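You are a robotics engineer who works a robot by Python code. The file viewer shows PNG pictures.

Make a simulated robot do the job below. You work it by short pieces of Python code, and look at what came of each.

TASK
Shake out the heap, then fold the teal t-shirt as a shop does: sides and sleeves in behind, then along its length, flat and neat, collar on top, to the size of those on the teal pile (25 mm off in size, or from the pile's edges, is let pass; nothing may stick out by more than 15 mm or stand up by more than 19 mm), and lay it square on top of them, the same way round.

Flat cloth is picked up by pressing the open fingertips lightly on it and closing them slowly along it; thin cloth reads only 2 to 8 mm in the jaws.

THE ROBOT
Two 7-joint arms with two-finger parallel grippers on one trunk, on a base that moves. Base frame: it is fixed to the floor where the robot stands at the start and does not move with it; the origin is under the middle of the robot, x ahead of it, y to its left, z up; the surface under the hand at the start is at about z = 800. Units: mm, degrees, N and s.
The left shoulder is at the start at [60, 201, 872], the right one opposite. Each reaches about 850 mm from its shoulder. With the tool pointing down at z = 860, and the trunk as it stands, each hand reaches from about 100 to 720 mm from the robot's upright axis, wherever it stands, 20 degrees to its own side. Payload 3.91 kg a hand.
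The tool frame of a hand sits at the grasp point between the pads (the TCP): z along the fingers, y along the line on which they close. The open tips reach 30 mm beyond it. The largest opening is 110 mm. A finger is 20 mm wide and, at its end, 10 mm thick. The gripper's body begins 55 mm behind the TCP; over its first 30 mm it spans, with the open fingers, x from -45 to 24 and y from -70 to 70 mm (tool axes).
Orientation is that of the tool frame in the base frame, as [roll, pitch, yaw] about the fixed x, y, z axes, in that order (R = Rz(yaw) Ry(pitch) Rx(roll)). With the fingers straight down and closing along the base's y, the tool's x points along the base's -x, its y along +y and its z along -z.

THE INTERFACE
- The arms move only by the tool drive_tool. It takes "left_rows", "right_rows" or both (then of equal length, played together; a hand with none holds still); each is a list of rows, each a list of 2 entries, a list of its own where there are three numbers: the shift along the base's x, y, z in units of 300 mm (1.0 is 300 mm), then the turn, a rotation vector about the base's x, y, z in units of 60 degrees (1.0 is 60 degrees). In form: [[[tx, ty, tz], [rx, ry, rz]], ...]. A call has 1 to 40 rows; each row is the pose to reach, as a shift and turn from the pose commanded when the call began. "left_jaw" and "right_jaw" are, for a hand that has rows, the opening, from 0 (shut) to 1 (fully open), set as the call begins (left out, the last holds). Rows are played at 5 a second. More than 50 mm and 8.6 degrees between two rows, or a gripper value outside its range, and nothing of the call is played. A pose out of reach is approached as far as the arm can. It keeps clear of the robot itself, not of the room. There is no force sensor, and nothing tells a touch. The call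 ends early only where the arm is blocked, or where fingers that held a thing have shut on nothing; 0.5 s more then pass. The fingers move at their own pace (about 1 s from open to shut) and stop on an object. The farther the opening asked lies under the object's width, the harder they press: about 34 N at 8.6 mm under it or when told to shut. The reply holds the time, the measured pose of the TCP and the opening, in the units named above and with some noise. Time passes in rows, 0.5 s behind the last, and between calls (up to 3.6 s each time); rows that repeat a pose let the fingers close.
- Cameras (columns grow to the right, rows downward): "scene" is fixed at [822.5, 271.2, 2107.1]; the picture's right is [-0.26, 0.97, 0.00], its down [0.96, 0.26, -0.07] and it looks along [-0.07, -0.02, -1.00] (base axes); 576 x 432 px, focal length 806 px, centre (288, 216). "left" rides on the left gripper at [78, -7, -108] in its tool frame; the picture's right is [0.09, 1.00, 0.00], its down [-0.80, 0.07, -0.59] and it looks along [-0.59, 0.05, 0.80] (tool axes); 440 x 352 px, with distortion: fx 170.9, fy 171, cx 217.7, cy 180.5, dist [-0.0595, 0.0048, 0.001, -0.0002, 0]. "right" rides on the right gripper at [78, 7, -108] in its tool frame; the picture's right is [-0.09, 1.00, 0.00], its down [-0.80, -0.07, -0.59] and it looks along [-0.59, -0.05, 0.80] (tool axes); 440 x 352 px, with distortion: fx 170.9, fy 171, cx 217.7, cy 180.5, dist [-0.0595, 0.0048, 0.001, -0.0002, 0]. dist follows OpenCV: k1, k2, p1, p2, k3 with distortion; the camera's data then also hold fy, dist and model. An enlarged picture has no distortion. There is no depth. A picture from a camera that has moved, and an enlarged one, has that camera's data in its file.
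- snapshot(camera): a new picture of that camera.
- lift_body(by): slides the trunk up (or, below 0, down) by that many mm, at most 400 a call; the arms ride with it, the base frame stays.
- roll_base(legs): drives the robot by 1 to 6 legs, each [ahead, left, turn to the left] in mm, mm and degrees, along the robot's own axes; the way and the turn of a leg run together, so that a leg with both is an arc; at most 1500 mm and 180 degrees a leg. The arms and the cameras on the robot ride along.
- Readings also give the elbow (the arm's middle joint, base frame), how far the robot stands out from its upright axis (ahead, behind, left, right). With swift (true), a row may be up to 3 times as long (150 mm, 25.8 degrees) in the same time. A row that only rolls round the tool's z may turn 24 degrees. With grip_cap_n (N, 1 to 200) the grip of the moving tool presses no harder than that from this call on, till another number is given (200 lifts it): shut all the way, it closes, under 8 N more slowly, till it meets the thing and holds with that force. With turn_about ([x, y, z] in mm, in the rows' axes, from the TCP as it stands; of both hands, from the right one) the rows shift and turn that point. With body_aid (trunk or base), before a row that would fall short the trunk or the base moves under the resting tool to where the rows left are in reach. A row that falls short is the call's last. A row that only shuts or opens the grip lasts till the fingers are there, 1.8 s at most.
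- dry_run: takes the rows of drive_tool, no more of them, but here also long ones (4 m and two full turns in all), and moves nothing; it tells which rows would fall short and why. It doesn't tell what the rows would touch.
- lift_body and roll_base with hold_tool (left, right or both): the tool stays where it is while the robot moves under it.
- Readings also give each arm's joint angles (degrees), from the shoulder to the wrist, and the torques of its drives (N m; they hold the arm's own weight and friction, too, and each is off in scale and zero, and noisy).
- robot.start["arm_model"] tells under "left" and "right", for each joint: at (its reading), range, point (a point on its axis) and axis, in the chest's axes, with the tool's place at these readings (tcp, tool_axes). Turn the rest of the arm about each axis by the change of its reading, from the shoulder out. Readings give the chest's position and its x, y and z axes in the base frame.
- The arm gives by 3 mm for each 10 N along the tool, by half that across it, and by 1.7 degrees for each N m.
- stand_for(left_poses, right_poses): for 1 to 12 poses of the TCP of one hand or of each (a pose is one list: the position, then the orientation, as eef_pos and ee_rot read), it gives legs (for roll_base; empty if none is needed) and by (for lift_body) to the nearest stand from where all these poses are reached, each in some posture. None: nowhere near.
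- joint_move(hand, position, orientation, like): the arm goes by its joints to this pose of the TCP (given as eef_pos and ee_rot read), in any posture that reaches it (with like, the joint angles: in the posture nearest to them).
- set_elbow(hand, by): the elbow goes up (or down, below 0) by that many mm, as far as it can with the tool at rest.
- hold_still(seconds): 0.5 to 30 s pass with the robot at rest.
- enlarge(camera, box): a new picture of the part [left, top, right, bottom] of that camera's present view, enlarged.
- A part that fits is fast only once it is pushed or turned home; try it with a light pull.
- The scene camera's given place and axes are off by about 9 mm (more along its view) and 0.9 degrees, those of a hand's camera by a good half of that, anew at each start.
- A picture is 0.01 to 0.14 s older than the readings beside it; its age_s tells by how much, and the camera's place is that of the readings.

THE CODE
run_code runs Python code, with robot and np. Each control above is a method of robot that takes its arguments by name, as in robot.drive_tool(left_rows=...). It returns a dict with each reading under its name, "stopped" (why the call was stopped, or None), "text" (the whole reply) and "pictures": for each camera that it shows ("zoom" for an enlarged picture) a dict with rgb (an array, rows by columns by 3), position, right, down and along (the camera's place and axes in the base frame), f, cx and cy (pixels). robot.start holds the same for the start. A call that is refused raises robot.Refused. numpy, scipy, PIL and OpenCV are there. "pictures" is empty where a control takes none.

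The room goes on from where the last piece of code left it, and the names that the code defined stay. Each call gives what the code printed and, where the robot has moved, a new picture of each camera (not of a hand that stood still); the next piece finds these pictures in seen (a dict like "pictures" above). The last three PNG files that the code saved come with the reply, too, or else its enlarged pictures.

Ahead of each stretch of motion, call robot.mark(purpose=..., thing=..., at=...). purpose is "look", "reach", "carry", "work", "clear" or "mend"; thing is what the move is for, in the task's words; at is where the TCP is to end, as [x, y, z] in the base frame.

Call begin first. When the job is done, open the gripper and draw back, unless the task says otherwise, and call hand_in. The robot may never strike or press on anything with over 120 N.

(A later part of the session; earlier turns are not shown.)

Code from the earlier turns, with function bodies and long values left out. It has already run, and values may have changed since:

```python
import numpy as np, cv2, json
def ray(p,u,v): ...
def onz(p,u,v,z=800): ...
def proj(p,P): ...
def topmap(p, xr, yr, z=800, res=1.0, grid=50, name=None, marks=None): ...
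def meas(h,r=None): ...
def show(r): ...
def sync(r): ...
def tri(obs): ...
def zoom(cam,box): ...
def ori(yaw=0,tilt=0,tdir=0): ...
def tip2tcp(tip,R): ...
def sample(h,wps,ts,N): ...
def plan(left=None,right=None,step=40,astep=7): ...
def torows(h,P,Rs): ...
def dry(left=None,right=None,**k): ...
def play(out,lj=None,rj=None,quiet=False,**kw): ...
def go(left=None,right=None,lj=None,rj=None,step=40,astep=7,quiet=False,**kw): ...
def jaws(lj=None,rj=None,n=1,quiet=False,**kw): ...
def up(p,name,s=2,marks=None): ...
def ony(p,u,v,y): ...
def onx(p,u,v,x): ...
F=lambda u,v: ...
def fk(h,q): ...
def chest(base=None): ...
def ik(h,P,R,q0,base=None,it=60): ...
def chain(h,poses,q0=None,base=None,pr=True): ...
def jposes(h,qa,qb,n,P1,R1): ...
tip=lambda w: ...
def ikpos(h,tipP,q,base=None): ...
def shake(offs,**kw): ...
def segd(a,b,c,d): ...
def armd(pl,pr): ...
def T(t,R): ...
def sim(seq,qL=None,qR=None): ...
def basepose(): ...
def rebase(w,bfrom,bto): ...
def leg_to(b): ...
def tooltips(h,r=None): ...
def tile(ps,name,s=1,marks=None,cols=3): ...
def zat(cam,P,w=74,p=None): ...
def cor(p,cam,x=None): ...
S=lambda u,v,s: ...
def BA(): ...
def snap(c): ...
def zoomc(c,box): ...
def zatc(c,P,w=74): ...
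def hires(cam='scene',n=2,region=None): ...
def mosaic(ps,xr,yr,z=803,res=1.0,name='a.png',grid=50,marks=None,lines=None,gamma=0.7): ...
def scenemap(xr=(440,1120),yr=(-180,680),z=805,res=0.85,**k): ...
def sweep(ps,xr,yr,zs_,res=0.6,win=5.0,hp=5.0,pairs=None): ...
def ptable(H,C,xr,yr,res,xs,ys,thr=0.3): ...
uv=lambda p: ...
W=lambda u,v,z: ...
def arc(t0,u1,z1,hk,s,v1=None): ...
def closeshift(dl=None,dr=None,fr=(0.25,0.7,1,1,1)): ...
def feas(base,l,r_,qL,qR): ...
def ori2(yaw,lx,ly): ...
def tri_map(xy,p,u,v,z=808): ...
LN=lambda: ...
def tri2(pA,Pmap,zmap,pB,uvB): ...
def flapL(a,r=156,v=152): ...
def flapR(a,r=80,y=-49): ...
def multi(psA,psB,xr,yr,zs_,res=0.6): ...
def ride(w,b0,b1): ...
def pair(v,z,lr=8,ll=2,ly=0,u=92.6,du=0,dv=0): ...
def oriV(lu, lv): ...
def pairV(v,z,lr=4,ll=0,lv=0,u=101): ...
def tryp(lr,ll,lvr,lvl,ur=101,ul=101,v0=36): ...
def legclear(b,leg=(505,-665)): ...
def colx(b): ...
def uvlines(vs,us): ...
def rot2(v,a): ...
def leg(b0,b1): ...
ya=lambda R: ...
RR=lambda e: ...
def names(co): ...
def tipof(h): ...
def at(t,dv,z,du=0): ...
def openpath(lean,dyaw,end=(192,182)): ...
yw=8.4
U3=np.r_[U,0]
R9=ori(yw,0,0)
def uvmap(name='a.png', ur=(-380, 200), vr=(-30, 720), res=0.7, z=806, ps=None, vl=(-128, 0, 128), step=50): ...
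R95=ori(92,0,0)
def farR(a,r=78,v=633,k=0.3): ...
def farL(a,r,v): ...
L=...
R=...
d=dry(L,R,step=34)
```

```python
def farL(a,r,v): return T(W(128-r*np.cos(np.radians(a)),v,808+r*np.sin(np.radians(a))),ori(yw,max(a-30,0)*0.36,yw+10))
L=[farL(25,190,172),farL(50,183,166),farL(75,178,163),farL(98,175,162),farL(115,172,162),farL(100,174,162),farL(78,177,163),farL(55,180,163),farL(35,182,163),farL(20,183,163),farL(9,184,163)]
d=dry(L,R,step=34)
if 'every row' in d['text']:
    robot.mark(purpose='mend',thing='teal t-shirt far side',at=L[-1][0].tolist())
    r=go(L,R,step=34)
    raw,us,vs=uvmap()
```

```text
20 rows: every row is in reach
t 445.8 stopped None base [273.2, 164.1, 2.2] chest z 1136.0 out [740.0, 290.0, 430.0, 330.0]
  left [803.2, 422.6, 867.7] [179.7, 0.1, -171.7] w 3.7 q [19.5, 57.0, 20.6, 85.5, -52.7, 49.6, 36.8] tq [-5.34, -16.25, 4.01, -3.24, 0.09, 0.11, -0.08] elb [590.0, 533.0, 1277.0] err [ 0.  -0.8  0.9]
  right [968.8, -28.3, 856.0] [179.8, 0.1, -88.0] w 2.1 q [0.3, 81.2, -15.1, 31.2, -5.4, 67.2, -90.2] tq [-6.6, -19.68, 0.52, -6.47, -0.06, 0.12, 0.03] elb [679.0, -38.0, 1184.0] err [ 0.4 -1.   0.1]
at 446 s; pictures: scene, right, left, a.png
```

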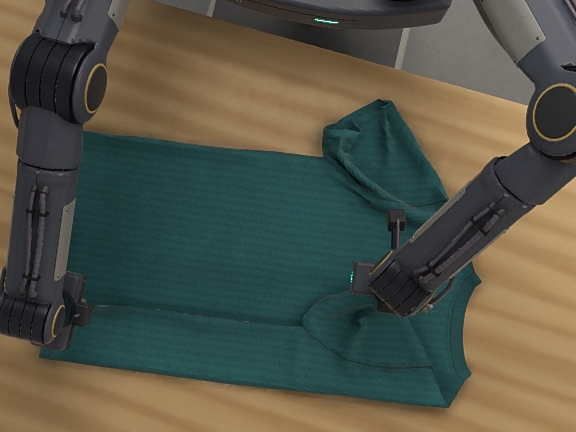

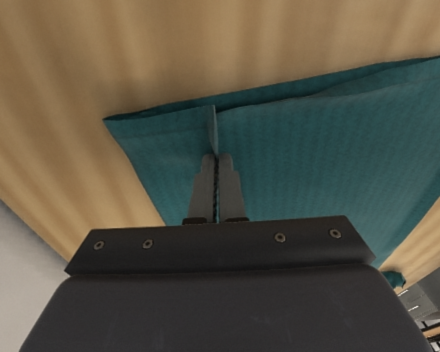

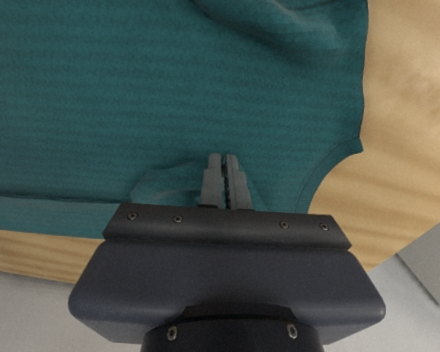

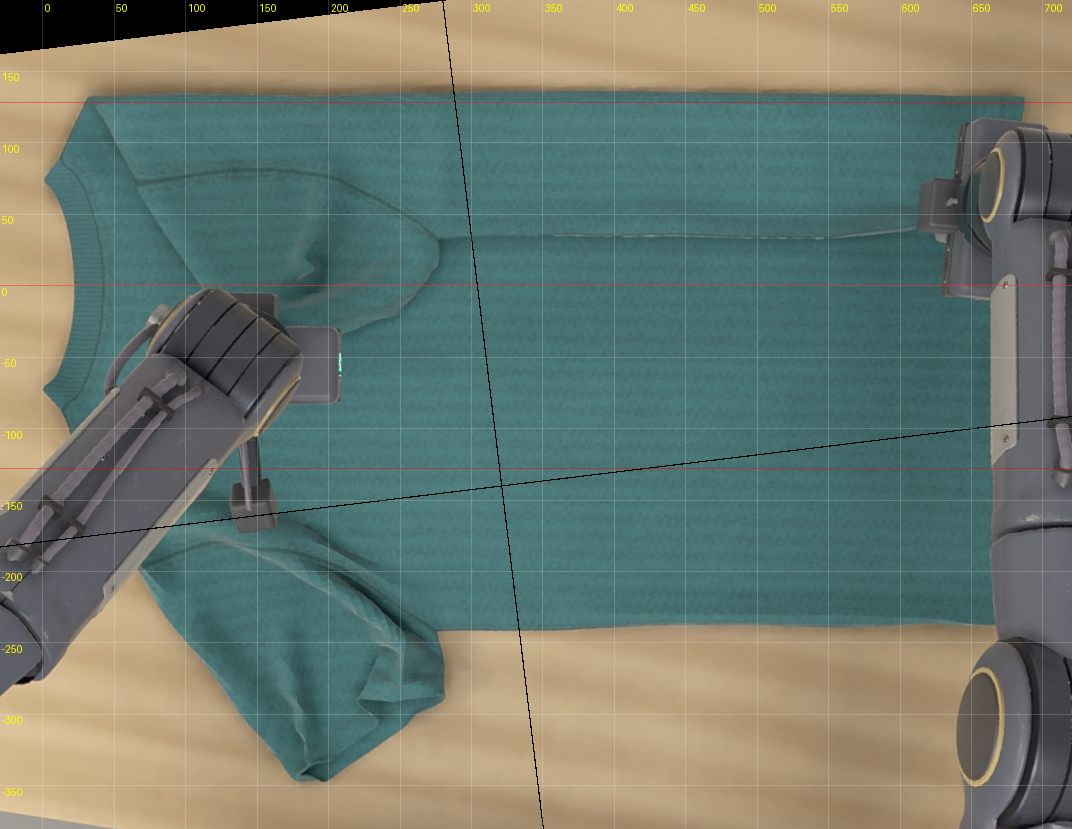

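```python
L=[T(W(-62,166,824),R9),T(W(-70,168,810),R9)]
R=[T(W(38,635,818),R95),T(W(33,636,809),R95)]
robot.mark(purpose='work',thing='teal t-shirt far side',at=L[-1][0].tolist())
r=go(L,R,step=14)
raw,us,vs=uvmap()
pl=snap('left'); up(pl,'l.png',2)
```

```text
t 446.8 stopped None base [273.2, 164.1, 2.2] chest z 1136.2 out [730.0, 290.0, 430.0, 330.0]
  left [788.0, 415.3, 841.1] [179.8, 0.1, -171.7] w 3.7 q [19.9, 59.1, 19.6, 88.5, -56.5, 45.7, 41.0] tq [-5.02, -16.4, 3.34, -2.26, 0.11, -0.02, -0.04] elb [595.0, 533.0, 1266.0] err [ 0.2 -0.8  1.1]
  right [958.9, -32.7, 839.2] [179.8, 0.1, -88.0] w 2.1 q [0.7, 80.4, -15.2, 36.0, -5.5, 63.0, -90.4] tq [-6.5, -20.22, 0.6, -5.93, -0.1, -0.01, 0.06] elb [679.0, -42.0, 1188.0] err [ 0.8 -0.8  0.2]
at 447 s; pictures: scene, right, left, a.png, l.png
```

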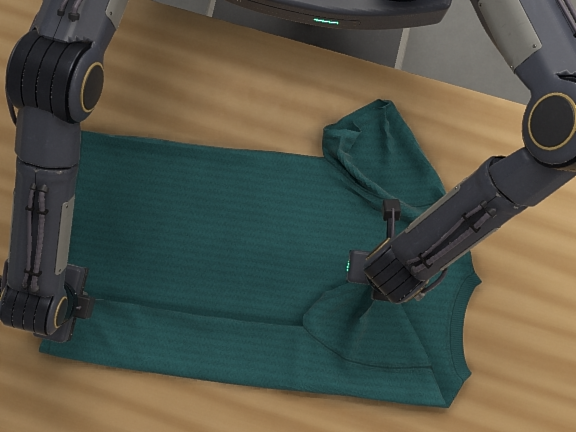

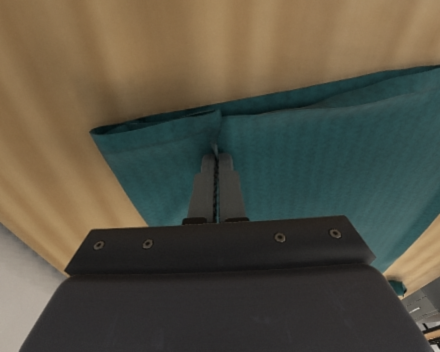

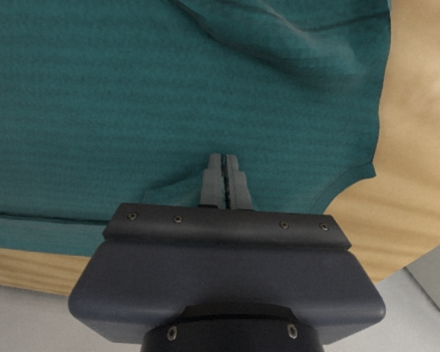

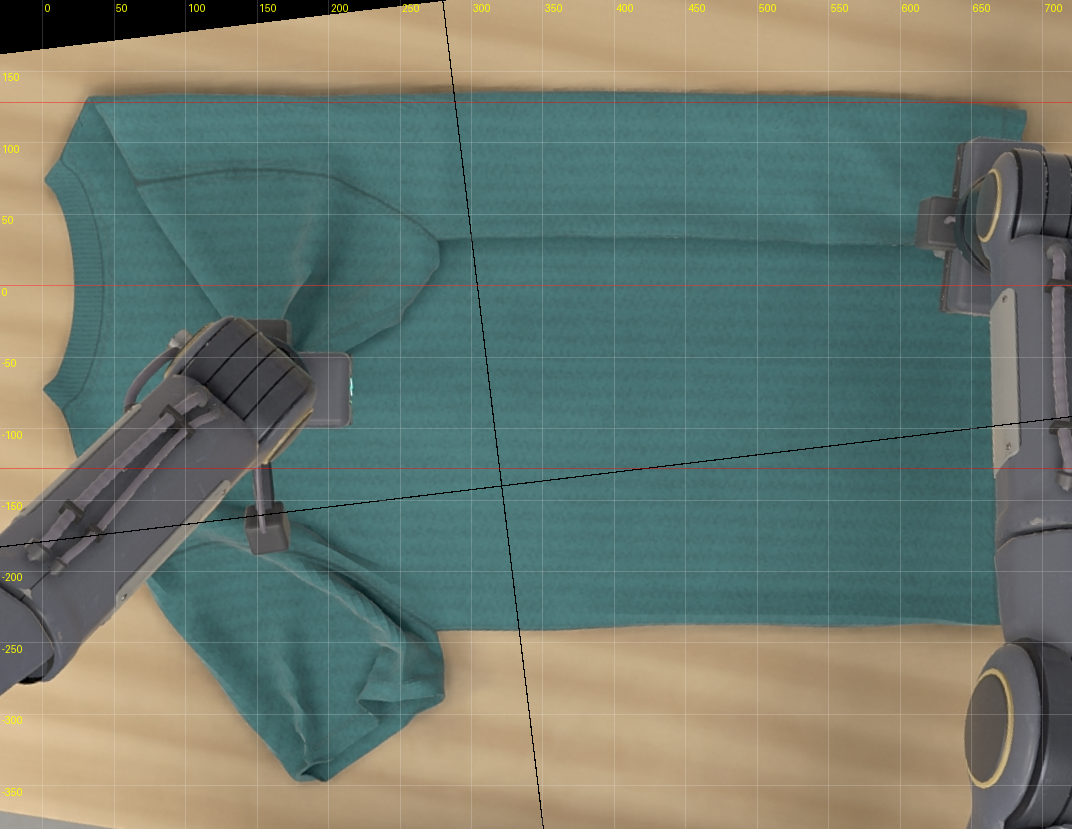

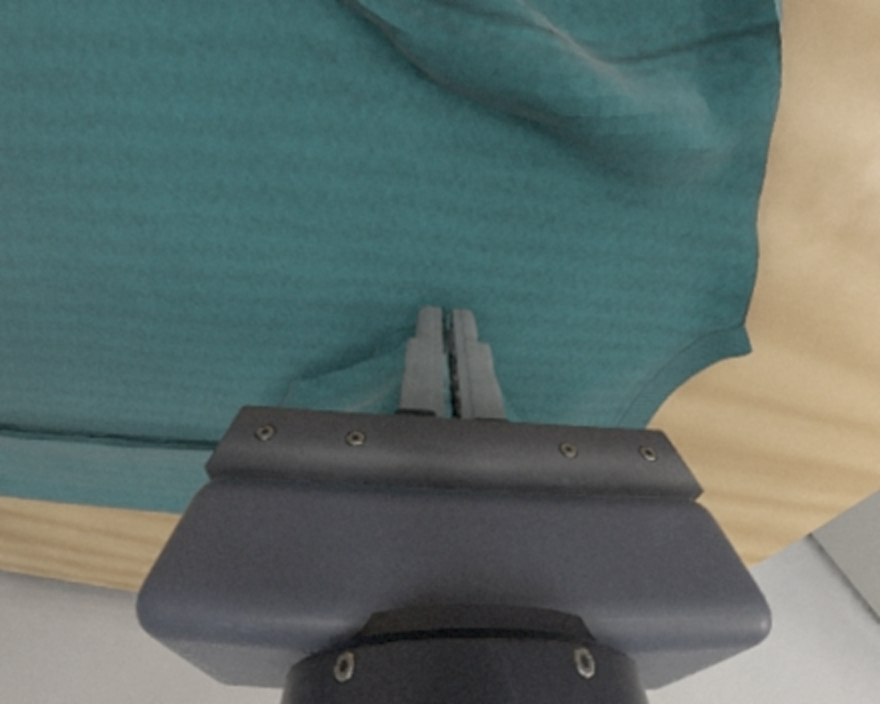

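```python
r=go([T(W(-80,165,809),R9)],[T(W(34,637,809),R95)],step=8,quiet=True)
robot.mark(purpose='clear',thing='teal t-shirt far side',at=T(W(-200,150,900),R9)[0].tolist())
L=[T(W(-80,165,809),R9),T(W(-80,165,809.5),R9),T(W(-81,165,811),R9),T(W(-86,165,816),R9),T(W(-98,164,835),R9),T(W(-125,160,865),R9),T(W(-165,150,890),R9),T(W(-205,140,900),R9)]
R=[T(W(32,637,809),R95),T(W(26,637,809.5),R95),T(W(19,637,810.5),R95),T(W(8,638,812),R95),T(W(-8,640,820),R95),T(W(-35,645,845),R95),T(W(-75,655,870),ori(85,0,0)),T(W(-115,665,885),ori(78,0,0))]
d=dry(L,R,step=45)
r=go(L,R,lj=0.42,rj=0.3,step=30)
raw,us,vs=uvmap()
```

```text
6 rows: every row is in reach
t 449.8 stopped None base [273.2, 164.1, 2.2] chest z 1135.4 out [590.0, 290.0, 440.0, 370.0]
  left [650.1, 423.4, 930.9] [179.8, 0.1, -171.7] w 46.3 q [24.2, 32.9, 21.4, 120.6, -54.8, 39.9, 46.5] tq [-3.19, -11.07, 2.59, -2.67, 0.09, 0.1, -0.08] elb [490.0, 545.0, 1376.0] err [-0.1 -0.7  0.9]
  right [816.0, -83.5, 915.8] [-179.8, 0.1, -102.1] w 33.1 q [-5.0, 49.2, -20.9, 87.0, -6.1, 42.5, -79.9] tq [-4.94, -14.17, 0.53, -4.98, -0.06, 0.09, 0.11] elb [601.0, -77.0, 1351.0] err [ 0.1 -1.3  0.8]
at 450 s; pictures: scene, right, left, a.png
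```

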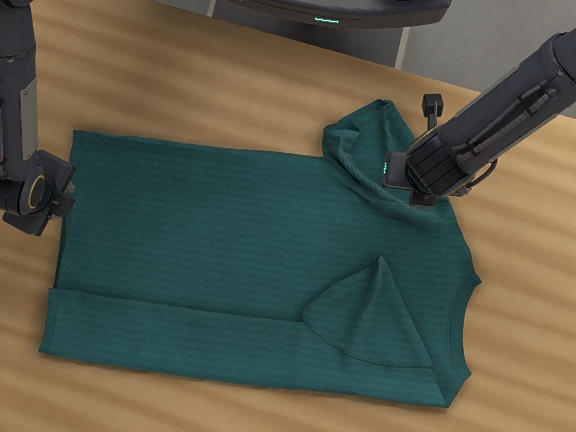

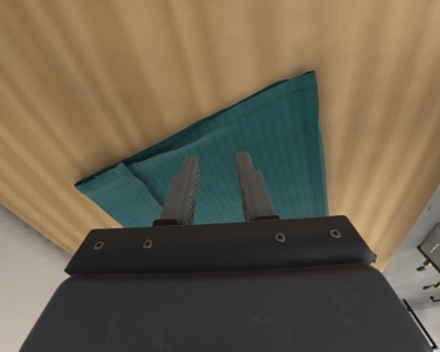

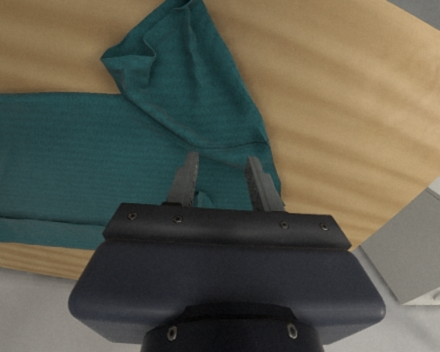

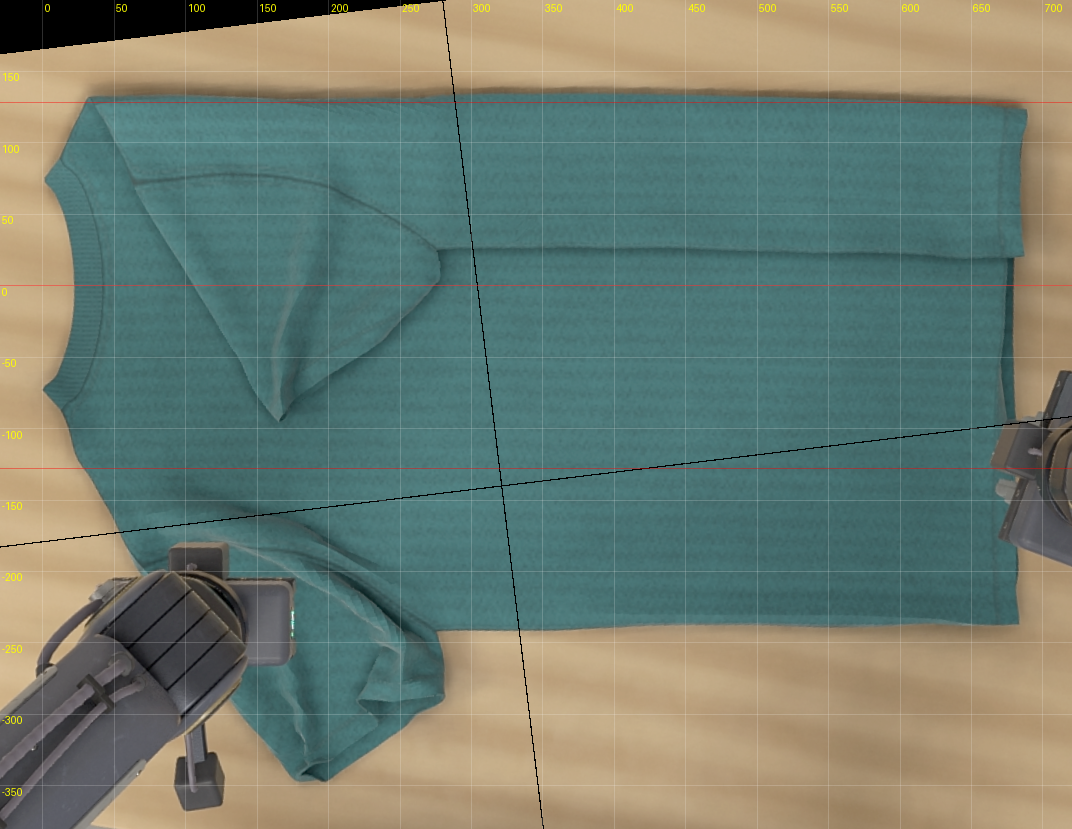

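```python
Rl5=ori(yw,5,yw+180); Rl10=ori(yw,10,yw+180); Rl15=ori(yw,15,yw+180)
L=[T(W(-150,165,850),R9),T(W(-135,168,820),R9),T(W(-145,170,806.5),R9),T(W(-185,182,806.5),Rl5),T(W(-235,203,806.3),Rl5),T(W(-285,224,806),Rl10),T(W(-330,243,806),Rl15),T(W(-348,245,825),Rl15),T(W(-340,215,870),Rl15)]
R=[T(W(-125,664,882),ori(80,0,0)),T(W(-138,663,879),ori(82,0,0)),T(W(-150,662,875),ori(84,0,0)),T(W(-165,661,870),ori(86,0,0)),T(W(-180,660,864),ori(88,0,0)),T(W(-195,659,858),ori(90,0,0)),T(W(-208,658,852),R95),T(W(-218,658,846),R95),T(W(-224,658,840),R95)]
d=dry(L,R,step=28)
if 'every row' in d['text']:
    robot.mark(purpose='mend',thing='teal t-shirt near sleeve',at=L[-1][0].tolist())
    r=go(L,R,lj=0.42,rj=0.42,step=28)
    raw,us,vs=uvmap()
    pl=snap('left'); up(pl,'l.png',2)
```

```text
15 rows: every row is in reach
t 453.4 stopped None base [273.2, 164.1, 2.2] chest z 1136.1 out [480.0, 290.0, 410.0, 380.0]
  left [535.2, 330.2, 899.9] [179.8, -14.8, -171.6] w 46.3 q [12.6, 42.2, 21.2, 132.9, -54.1, 38.8, 66.3] tq [-3.78, -9.94, 2.12, -0.76, 0.24, 0.18, -0.01] elb [545.0, 511.0, 1355.0] err [-0.  -1.1  0.9]
  right [707.2, -92.2, 870.2] [179.8, 0.0, -88.1] w 46.1 q [-2.6, 45.0, -21.4, 110.6, -12.3, 22.6, -90.7] tq [-4.34, -12.68, 0.76, -2.98, -0.09, -0.04, 0.08] elb [586.0, -94.0, 1365.0] err [ 0.2 -1.   0.2]
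at 453 s; pictures: scene, right, left, a.png, l.png
```

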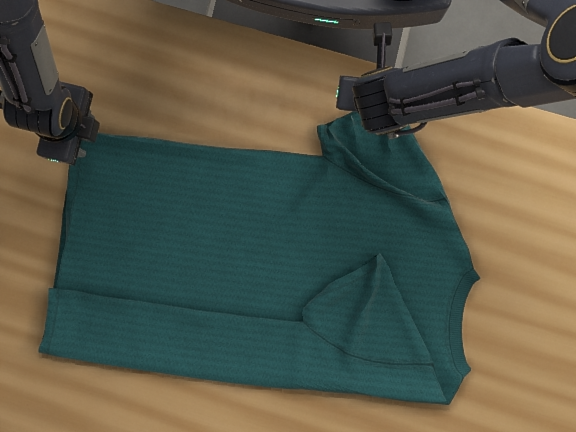

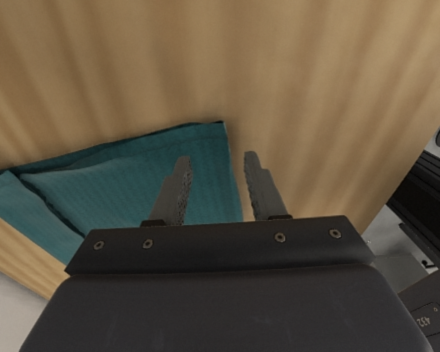

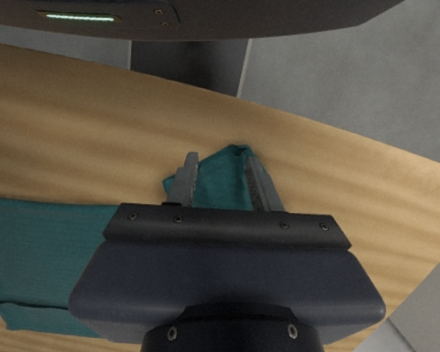

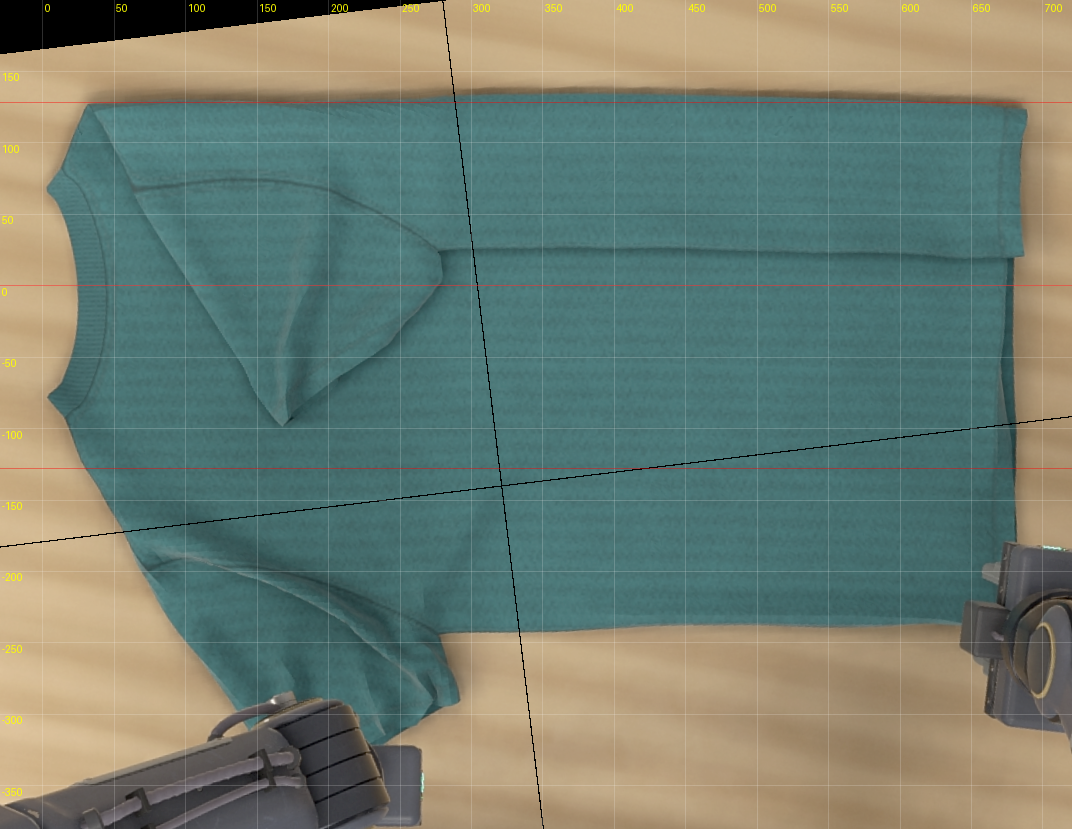

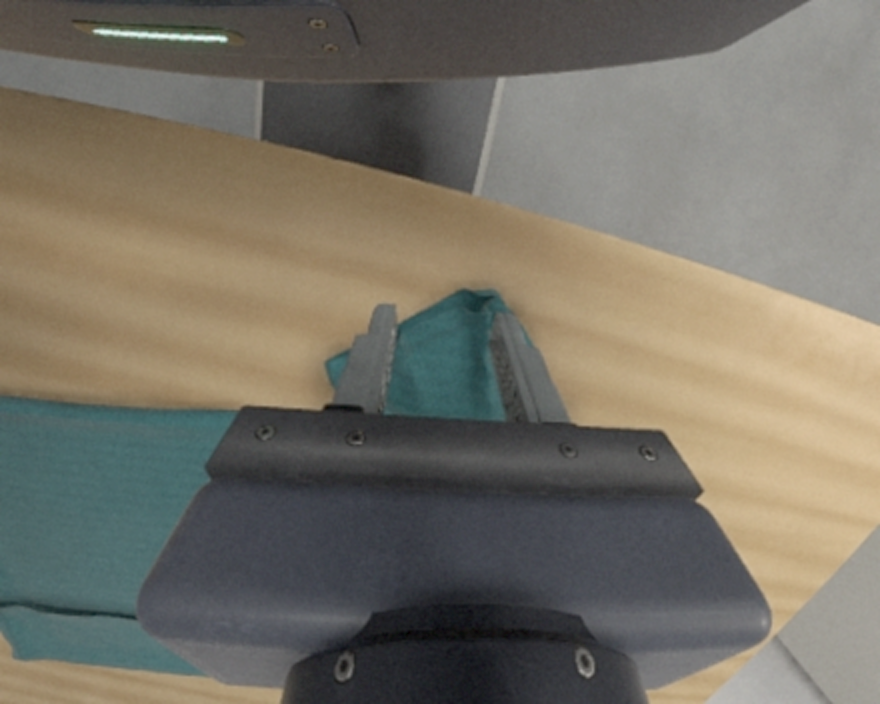

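```python
zl=zatc('left',W(-335,190,804),w=110); up(zl,'l.png',2)
for px in [(232,146),(247,146),(255,155),(200,162),(164,181)]:
    print(px,np.round(uv(onz(pl,px[0],px[1],805))))
pr=snap('right')
for px in [(223,121),(232,170)]:
    print(px,np.round(uv(onz(pr,px[0],px[1],803))))
```

```text
(232, 146) [-347.  200.]
(247, 146) [-348.  180.]
(255, 155) [-337.  167.]
(200, 162) [-322.  241.]
(164, 181) [-290.  291.]
(223, 121) [-234.  682.]
(232, 170) [-234.  624.]
at 453 s; pictures: l.png
```

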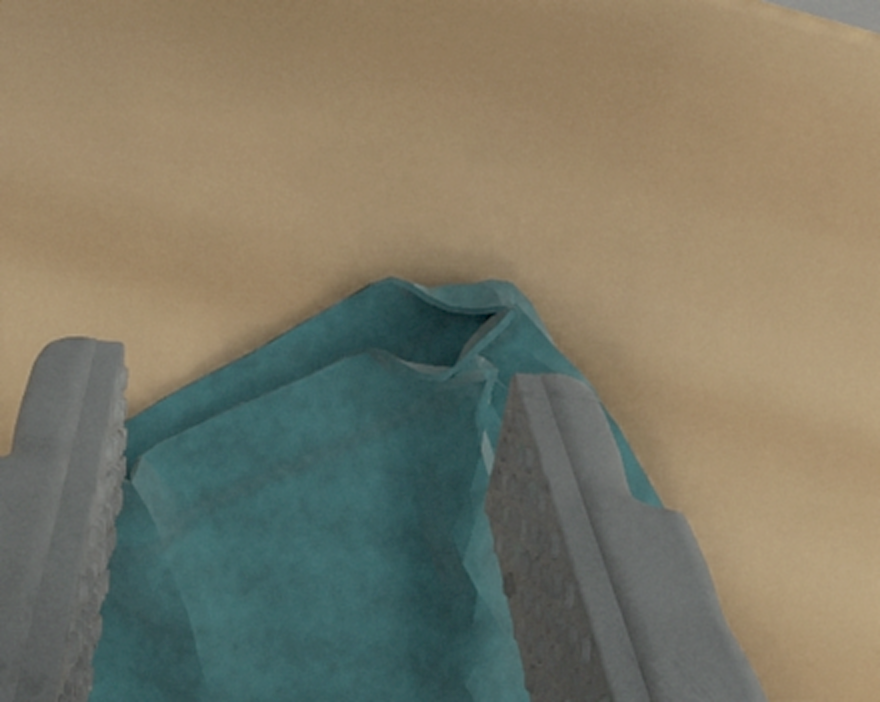

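```python
L=[T(W(-328,190,830),Rl10),T(W(-326,185,802.2),Rl10)]
R=[T(W(-223,656,820),R95),T(W(-223,656,800.6),R95)]
d=dry(L,R,step=20)
if 'every row' in d['text']:
    robot.mark(purpose='reach',thing='teal t-shirt near side',at=L[-1][0].tolist())
    r=go(L,R,lj=0.46,rj=0.40,step=20,quiet=True)
    r=closeshift(np.zeros(3),16*U3)
    robot.mark(purpose='work',thing='teal t-shirt near side',at=T(W(60,170,830),R9)[0].tolist())
    r=go([T(W(-318,183,850),Rl10)],[T(W(-201,657,825),R95)],step=22)
    pl=snap('left'); up(pl,'l.png',2); pr=snap('right'); up(pr,'r.png',2)
```

```text
4 rows: every row is in reach
t 456.5 stopped None base [273.2, 164.1, 2.2] chest z 1136.6 out [490.0, 290.0, 390.0, 380.0]
  left [542.1, 362.2, 833.6] [180.0, -9.9, -171.6] w 4.5 q [11.0, 51.2, 6.2, 131.9, -79.0, 25.1, 80.8] tq [-4.0, -10.37, 1.58, 0.6, 0.16, 0.14, 0.0] elb [583.0, 500.0, 1318.0] err [-0.1 -0.4  1.9]
  right [724.2, -87.9, 832.4] [-179.7, 0.3, -88.1] w 2.5 q [0.1, 52.1, -19.5, 105.7, -12.0, 19.6, -90.4] tq [-3.56, -11.03, 0.44, -1.52, -0.06, 0.23, 0.07] elb [614.0, -93.0, 1331.0] err [ 0.6 -1.2  1.8]
t 457.6 stopped None base [273.2, 164.1, 2.2] chest z 1136.5 out [500.0, 290.0, 410.0, 380.0]
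  left [550.0, 364.8, 881.2] [179.9, -9.9, -171.6] w 4.4 q [14.5, 41.6, 14.3, 133.2, -63.6, 32.4, 66.8] tq [-3.32, -9.94, 1.63, -0.28, 0.1, 0.13, 0.01] elb [540.0, 519.0, 1355.0] err [ 0.2 -1.   1.7]
  right [729.7, -87.7, 855.5] [-179.9, 0.2, -88.1] w 2.5 q [-1.0, 48.8, -19.4, 105.5, -12.2, 23.5, -90.1] tq [-4.41, -13.08, 0.73, -2.99, -0.09, -0.09, 0.04] elb [602.0, -94.0, 1347.0] err [ 0.1 -0.9  0.5]
at 458 s; pictures: scene, right, left, l.png, r.png
```

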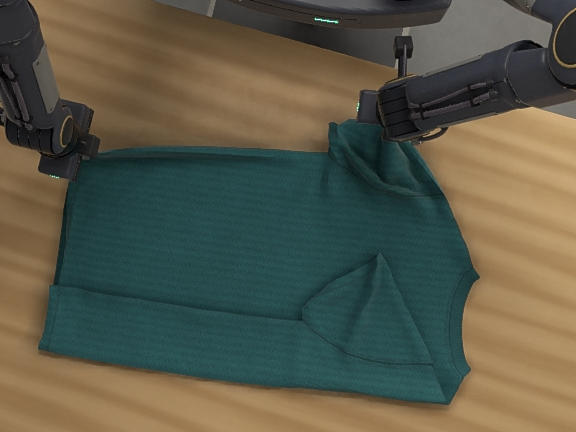

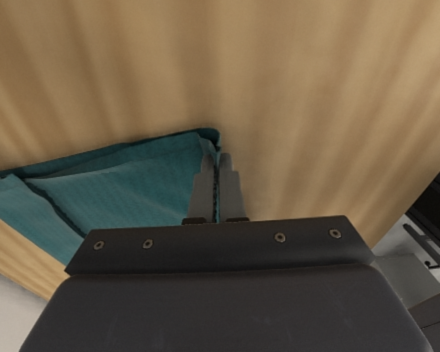

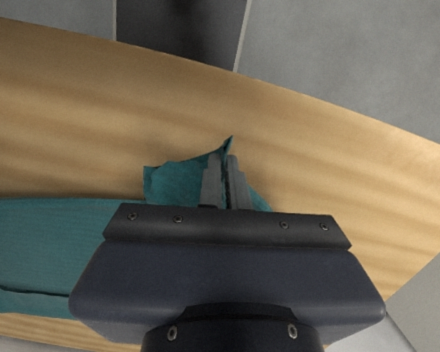

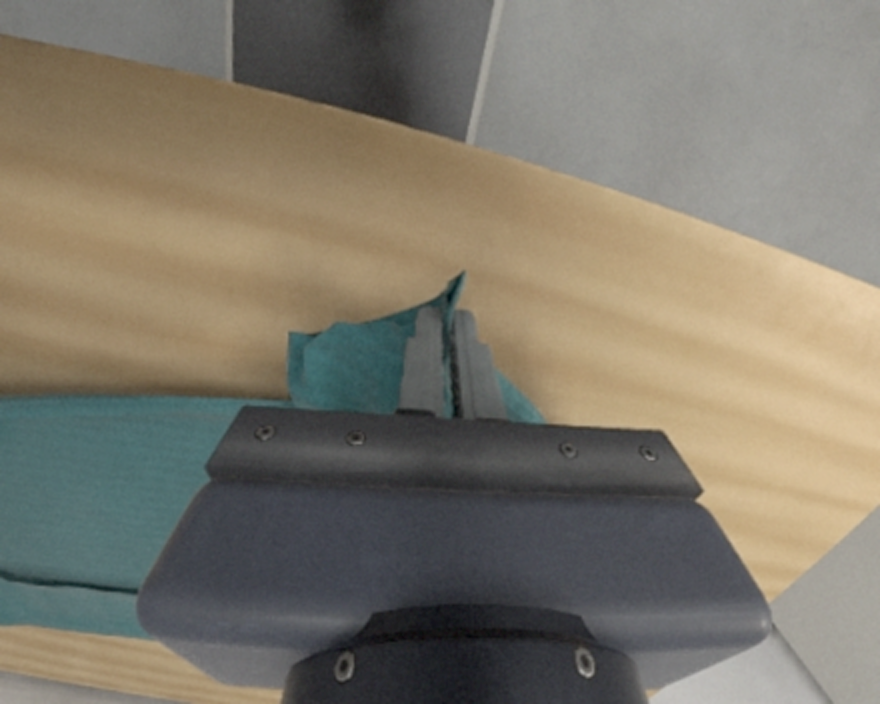

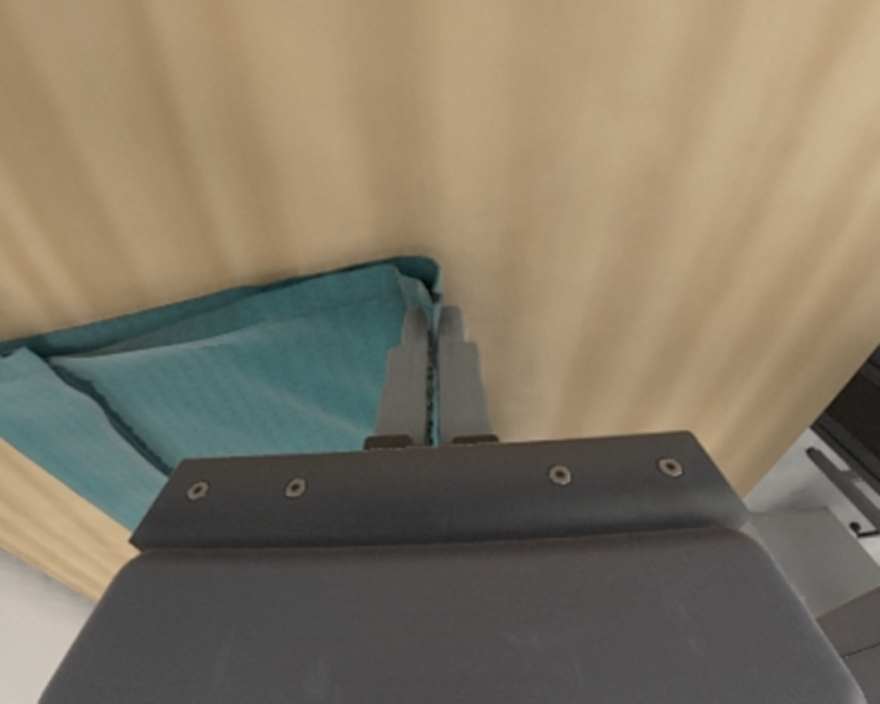

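```python
def nearL(a,r,v): return T(W(-127+r*np.cos(np.radians(a)),v,808+r*np.sin(np.radians(a))),ori(yw,max(a-90,0)/9.,yw+180))
def nearR(a,r,v=659): return T(W(-127+r*np.cos(np.radians(a)),v,808+r*np.sin(np.radians(a))),R95)
L=[nearL(150,190,178),nearL(130,182,172),nearL(110,175,168),nearL(90,171,166),nearL(70,171,165),nearL(50,173,165),nearL(32,176,165),nearL(20,178,165),nearL(11,180,165)]
R=[nearR(150,75),nearR(130,74),nearR(110,73),nearR(90,72),nearR(72,72),nearR(54,72),nearR(38,72),nearR(26,72),nearR(18,72)]
d=dry(L,R,step=34)
if 'every row' in d['text']:
    robot.mark(purpose='work',thing='teal t-shirt near side',at=L[-1][0].tolist())
    r=go(L,R,step=34)
    raw,us,vs=uvmap(ur=(-250,200))
    pl=snap('left'); up(pl,'l.png',2); pr=snap('right'); up(pr,'r.png',2)
```

```text
15 rows: every row is in reach
t 461.3 stopped None base [273.2, 164.1, 2.2] chest z 1136.8 out [690.0, 290.0, 400.0, 360.0]
  left [906.0, 435.1, 873.2] [179.9, -0.2, -171.6] w 4.6 q [15.7, 70.2, 23.6, 53.5, -47.9, 64.5, 22.4] tq [-5.77, -19.41, 2.69, -3.88, -0.2, -0.01, 0.02] elb [630.0, 503.0, 1215.0] err [ 0.2 -1.4  0.9]
  right [870.6, -69.3, 860.3] [-179.9, 0.3, -88.1] w 2.5 q [-0.1, 62.0, -15.8, 71.4, -8.0, 45.0, -91.3] tq [-5.0, -16.48, 0.88, -5.11, -0.24, 0.09, 0.01] elb [645.0, -74.0, 1287.0] err [-0.3 -1.3  0.1]
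at 461 s; pictures: scene, right, left, a.png, l.png, r.png
```

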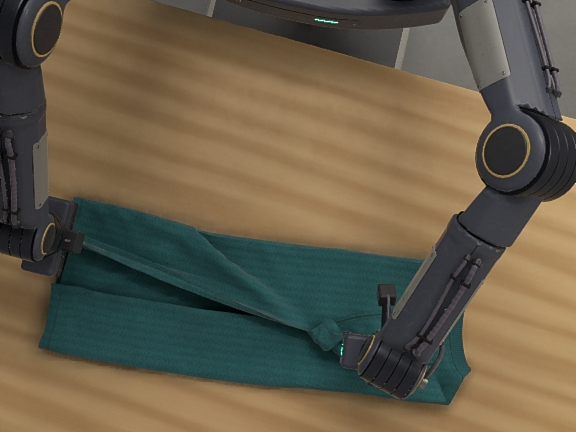

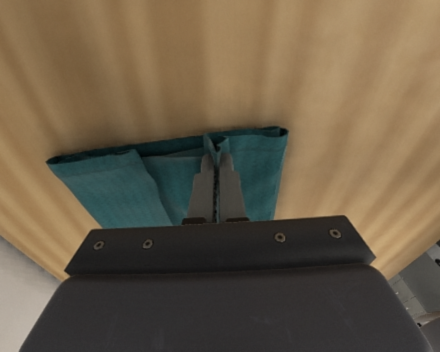

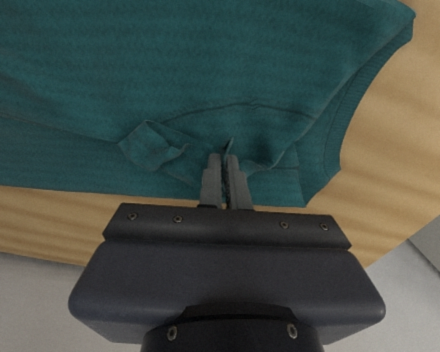

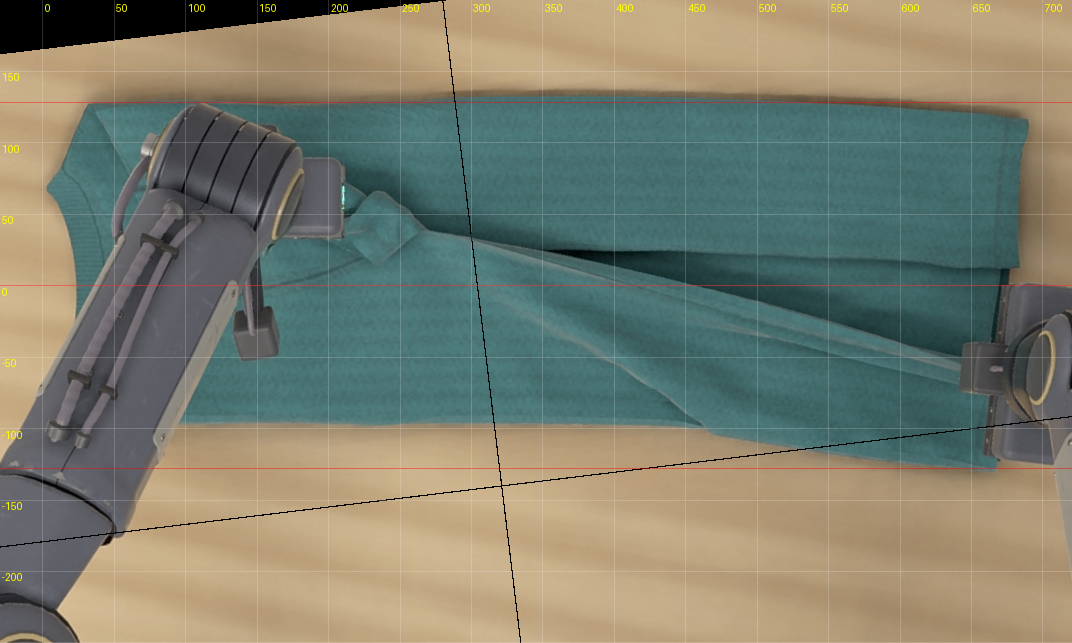

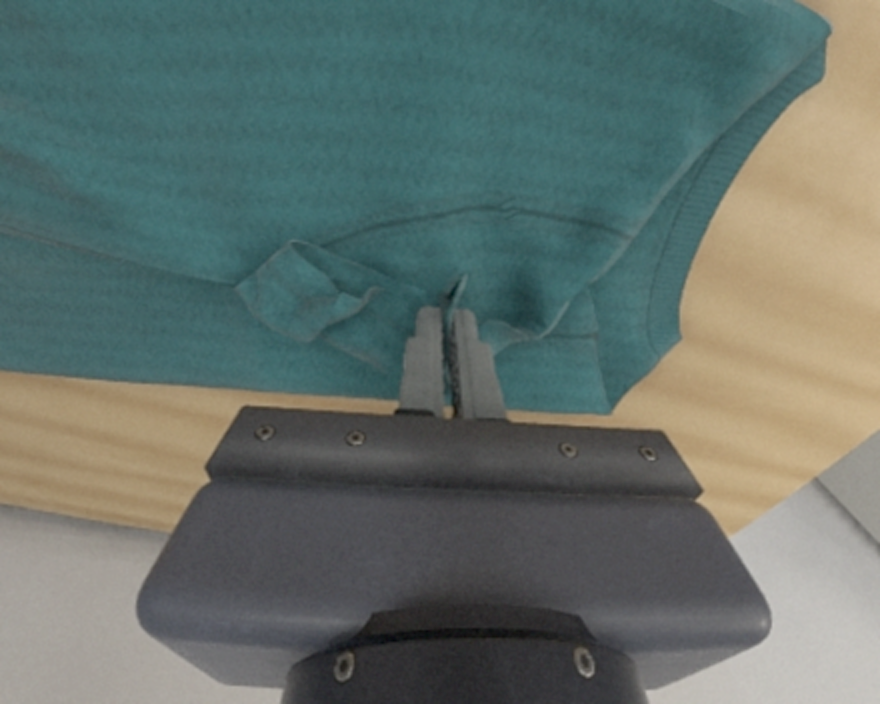

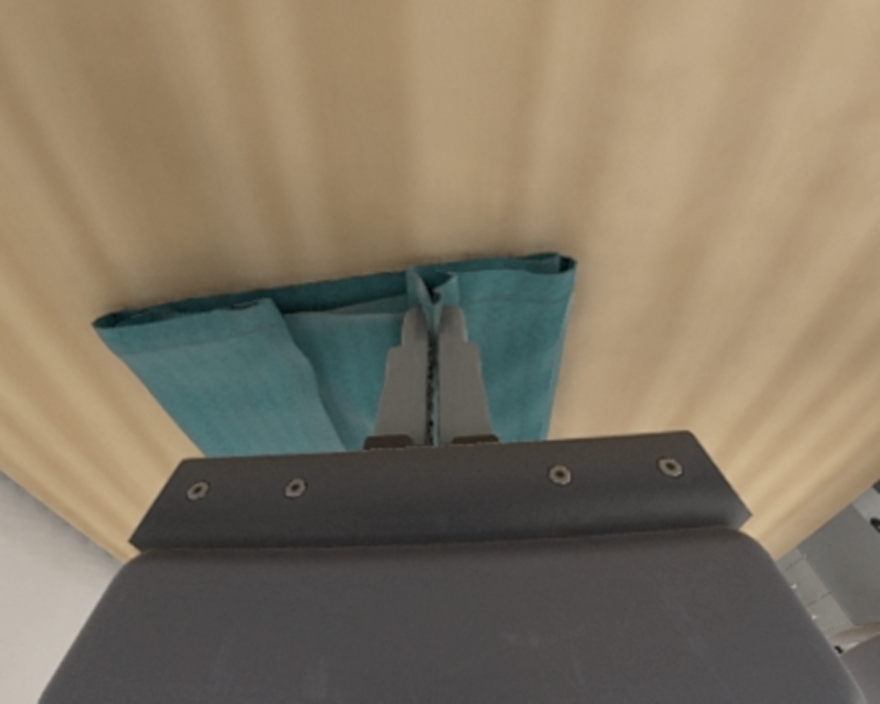

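```python
L=[nearL(25,165,178),nearL(50,158,185),nearL(78,154,188),nearL(105,154,188),nearL(132,156,188),nearL(145,158,188),nearL(125,152,188),nearL(100,148,188),nearL(75,147,188),nearL(52,148,187),nearL(33,150,186),nearL(15,152,185)]
R=[nearR(28,72,657),nearR(50,72,657),nearR(75,71,657),nearR(100,71,657),nearR(120,72,657),nearR(128,72,657),nearR(118,72,657),nearR(98,71,657),nearR(76,71,657),nearR(55,71,657),nearR(36,71,657),nearR(20,71,657)]
d=dry(L,R,step=34)
if 'every row' in d['text']:
    robot.mark(purpose='mend',thing='teal t-shirt near side',at=L[-1][0].tolist())
    r=go(L,R,step=34)
    raw,us,vs=uvmap(ur=(-250,200))
    pl=snap('left'); up(pl,'l.png',2); pr=snap('right'); up(pr,'r.png',2)
```

```text
21 rows: every row is in reach
t 466.1 stopped None base [273.2, 164.1, 2.2] chest z 1136.1 out [660.0, 290.0, 400.0, 360.0]
  left [879.1, 411.8, 878.4] [179.8, -0.3, -171.6] w 4.4 q [14.7, 65.7, 22.1, 63.9, -48.0, 60.5, 28.5] tq [-5.7, -18.4, 3.35, -3.72, -0.05, -0.03, -0.02] elb [622.0, 503.0, 1240.0] err [-0.  -0.6  1.1]
  right [868.8, -67.7, 862.0] [-179.9, 0.3, -88.1] w 2.5 q [-0.5, 61.5, -15.9, 72.0, -8.0, 45.0, -91.0] tq [-6.12, -17.38, 1.02, -4.78, -0.15, -0.11, 0.11] elb [644.0, -73.0, 1289.0] err [-0.  -1.4 -0.3]
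at 467 s; pictures: scene, left, a.png, l.png, r.png
```

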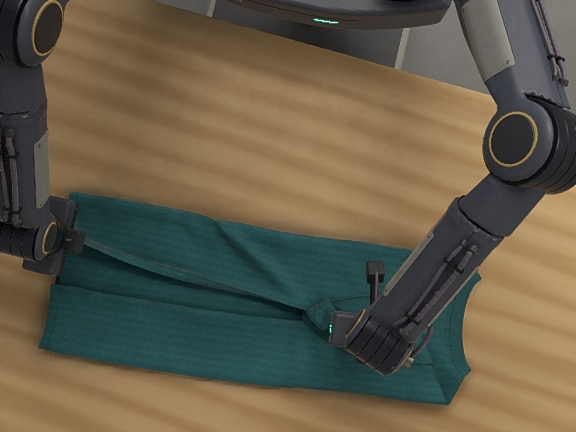

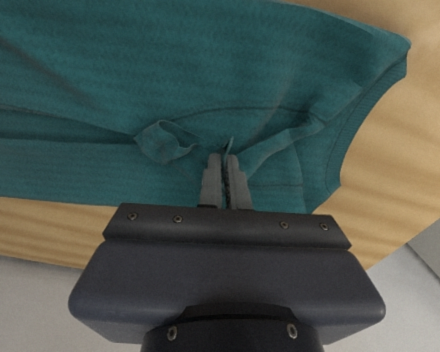

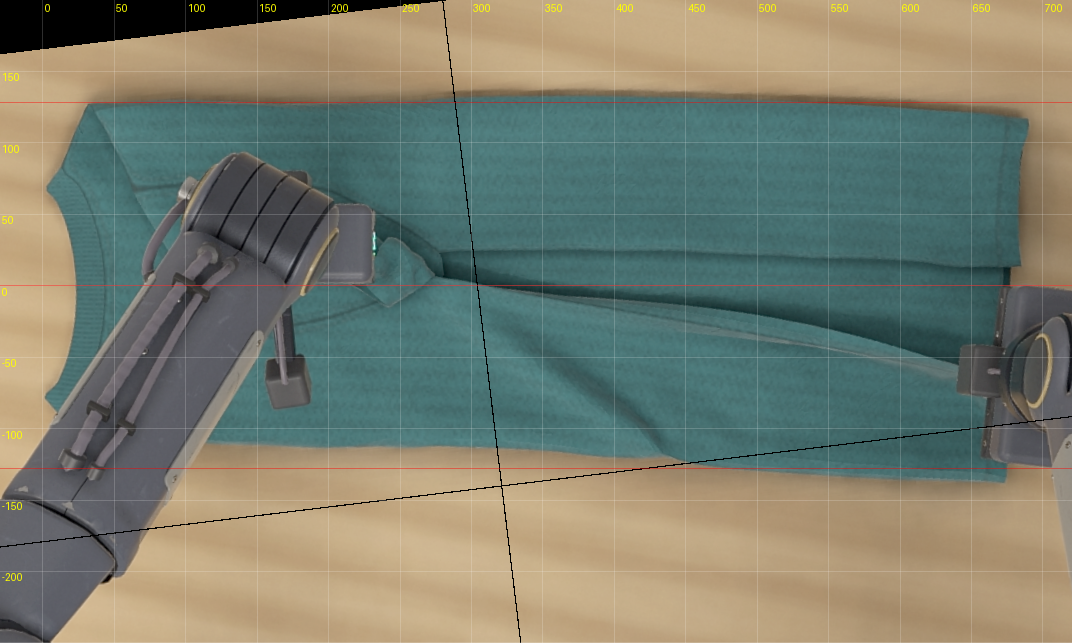

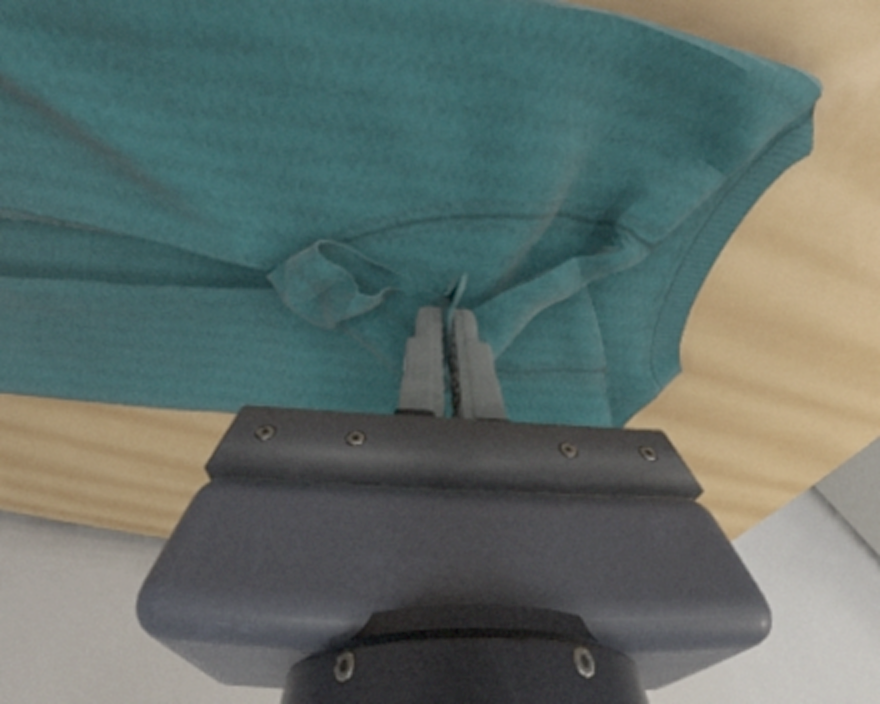

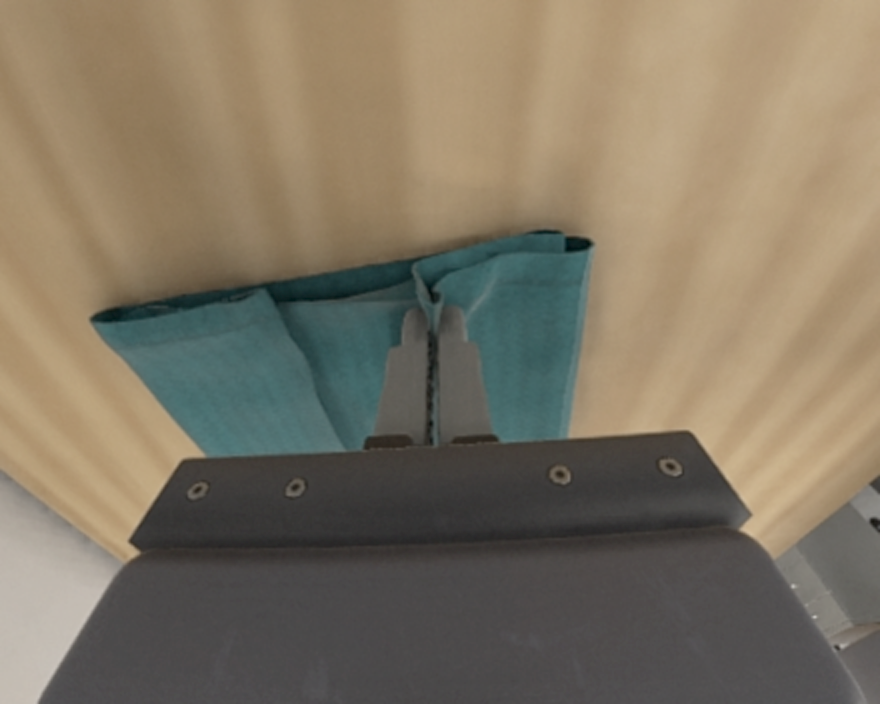

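```python
L=[nearL(30,146,190),nearL(60,138,194),nearL(90,136,195),nearL(120,142,194),nearL(148,152,193),nearL(128,134,195),nearL(102,125,196),nearL(76,123,196),nearL(52,124,196),nearL(32,127,195),nearL(17,130,194)]
R=[nearR(32,71,656),nearR(58,71,656),nearR(85,71,656),nearR(108,71,656),nearR(125,71,656),nearR(115,71,656),nearR(96,71,656),nearR(75,71,656),nearR(54,71,656),nearR(35,71,656),nearR(20,71,656)]
d=dry(L,R,step=34)
if 'every row' in d['text']:
    robot.mark(purpose='mend',thing='teal t-shirt near side',at=L[-1][0].tolist())
    r=go(L,R,step=34)
    raw,us,vs=uvmap(ur=(-250,200))
    pl=snap('left'); up(pl,'l.png',2)
    _=uvmap('b.png',ur=(-220,140),vr=(-30,400),res=0.5,ps=[pl])
```

```text
19 rows: every row is in reach
t 470.8 stopped None base [273.2, 164.1, 2.2] chest z 1136.6 out [640.0, 290.0, 400.0, 360.0]
  left [859.1, 399.5, 876.4] [179.8, -0.2, -171.6] w 4.4 q [14.6, 63.5, 21.7, 70.5, -49.0, 57.4, 32.5] tq [-6.29, -17.73, 3.36, -3.29, -0.03, -0.03, 0.01] elb [617.0, 505.0, 1252.0] err [ 0.9 -0.7  0.4]
  right [868.6, -66.5, 862.4] [-179.9, 0.3, -88.1] w 2.5 q [-0.5, 61.5, -15.8, 72.1, -8.2, 44.9, -90.8] tq [-5.42, -17.04, 0.65, -4.9, -0.17, -0.1, 0.07] elb [644.0, -73.0, 1289.0] err [-0.1 -1.2  0.1]
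at 471 s; pictures: scene, left, a.png, l.png, b.png
```

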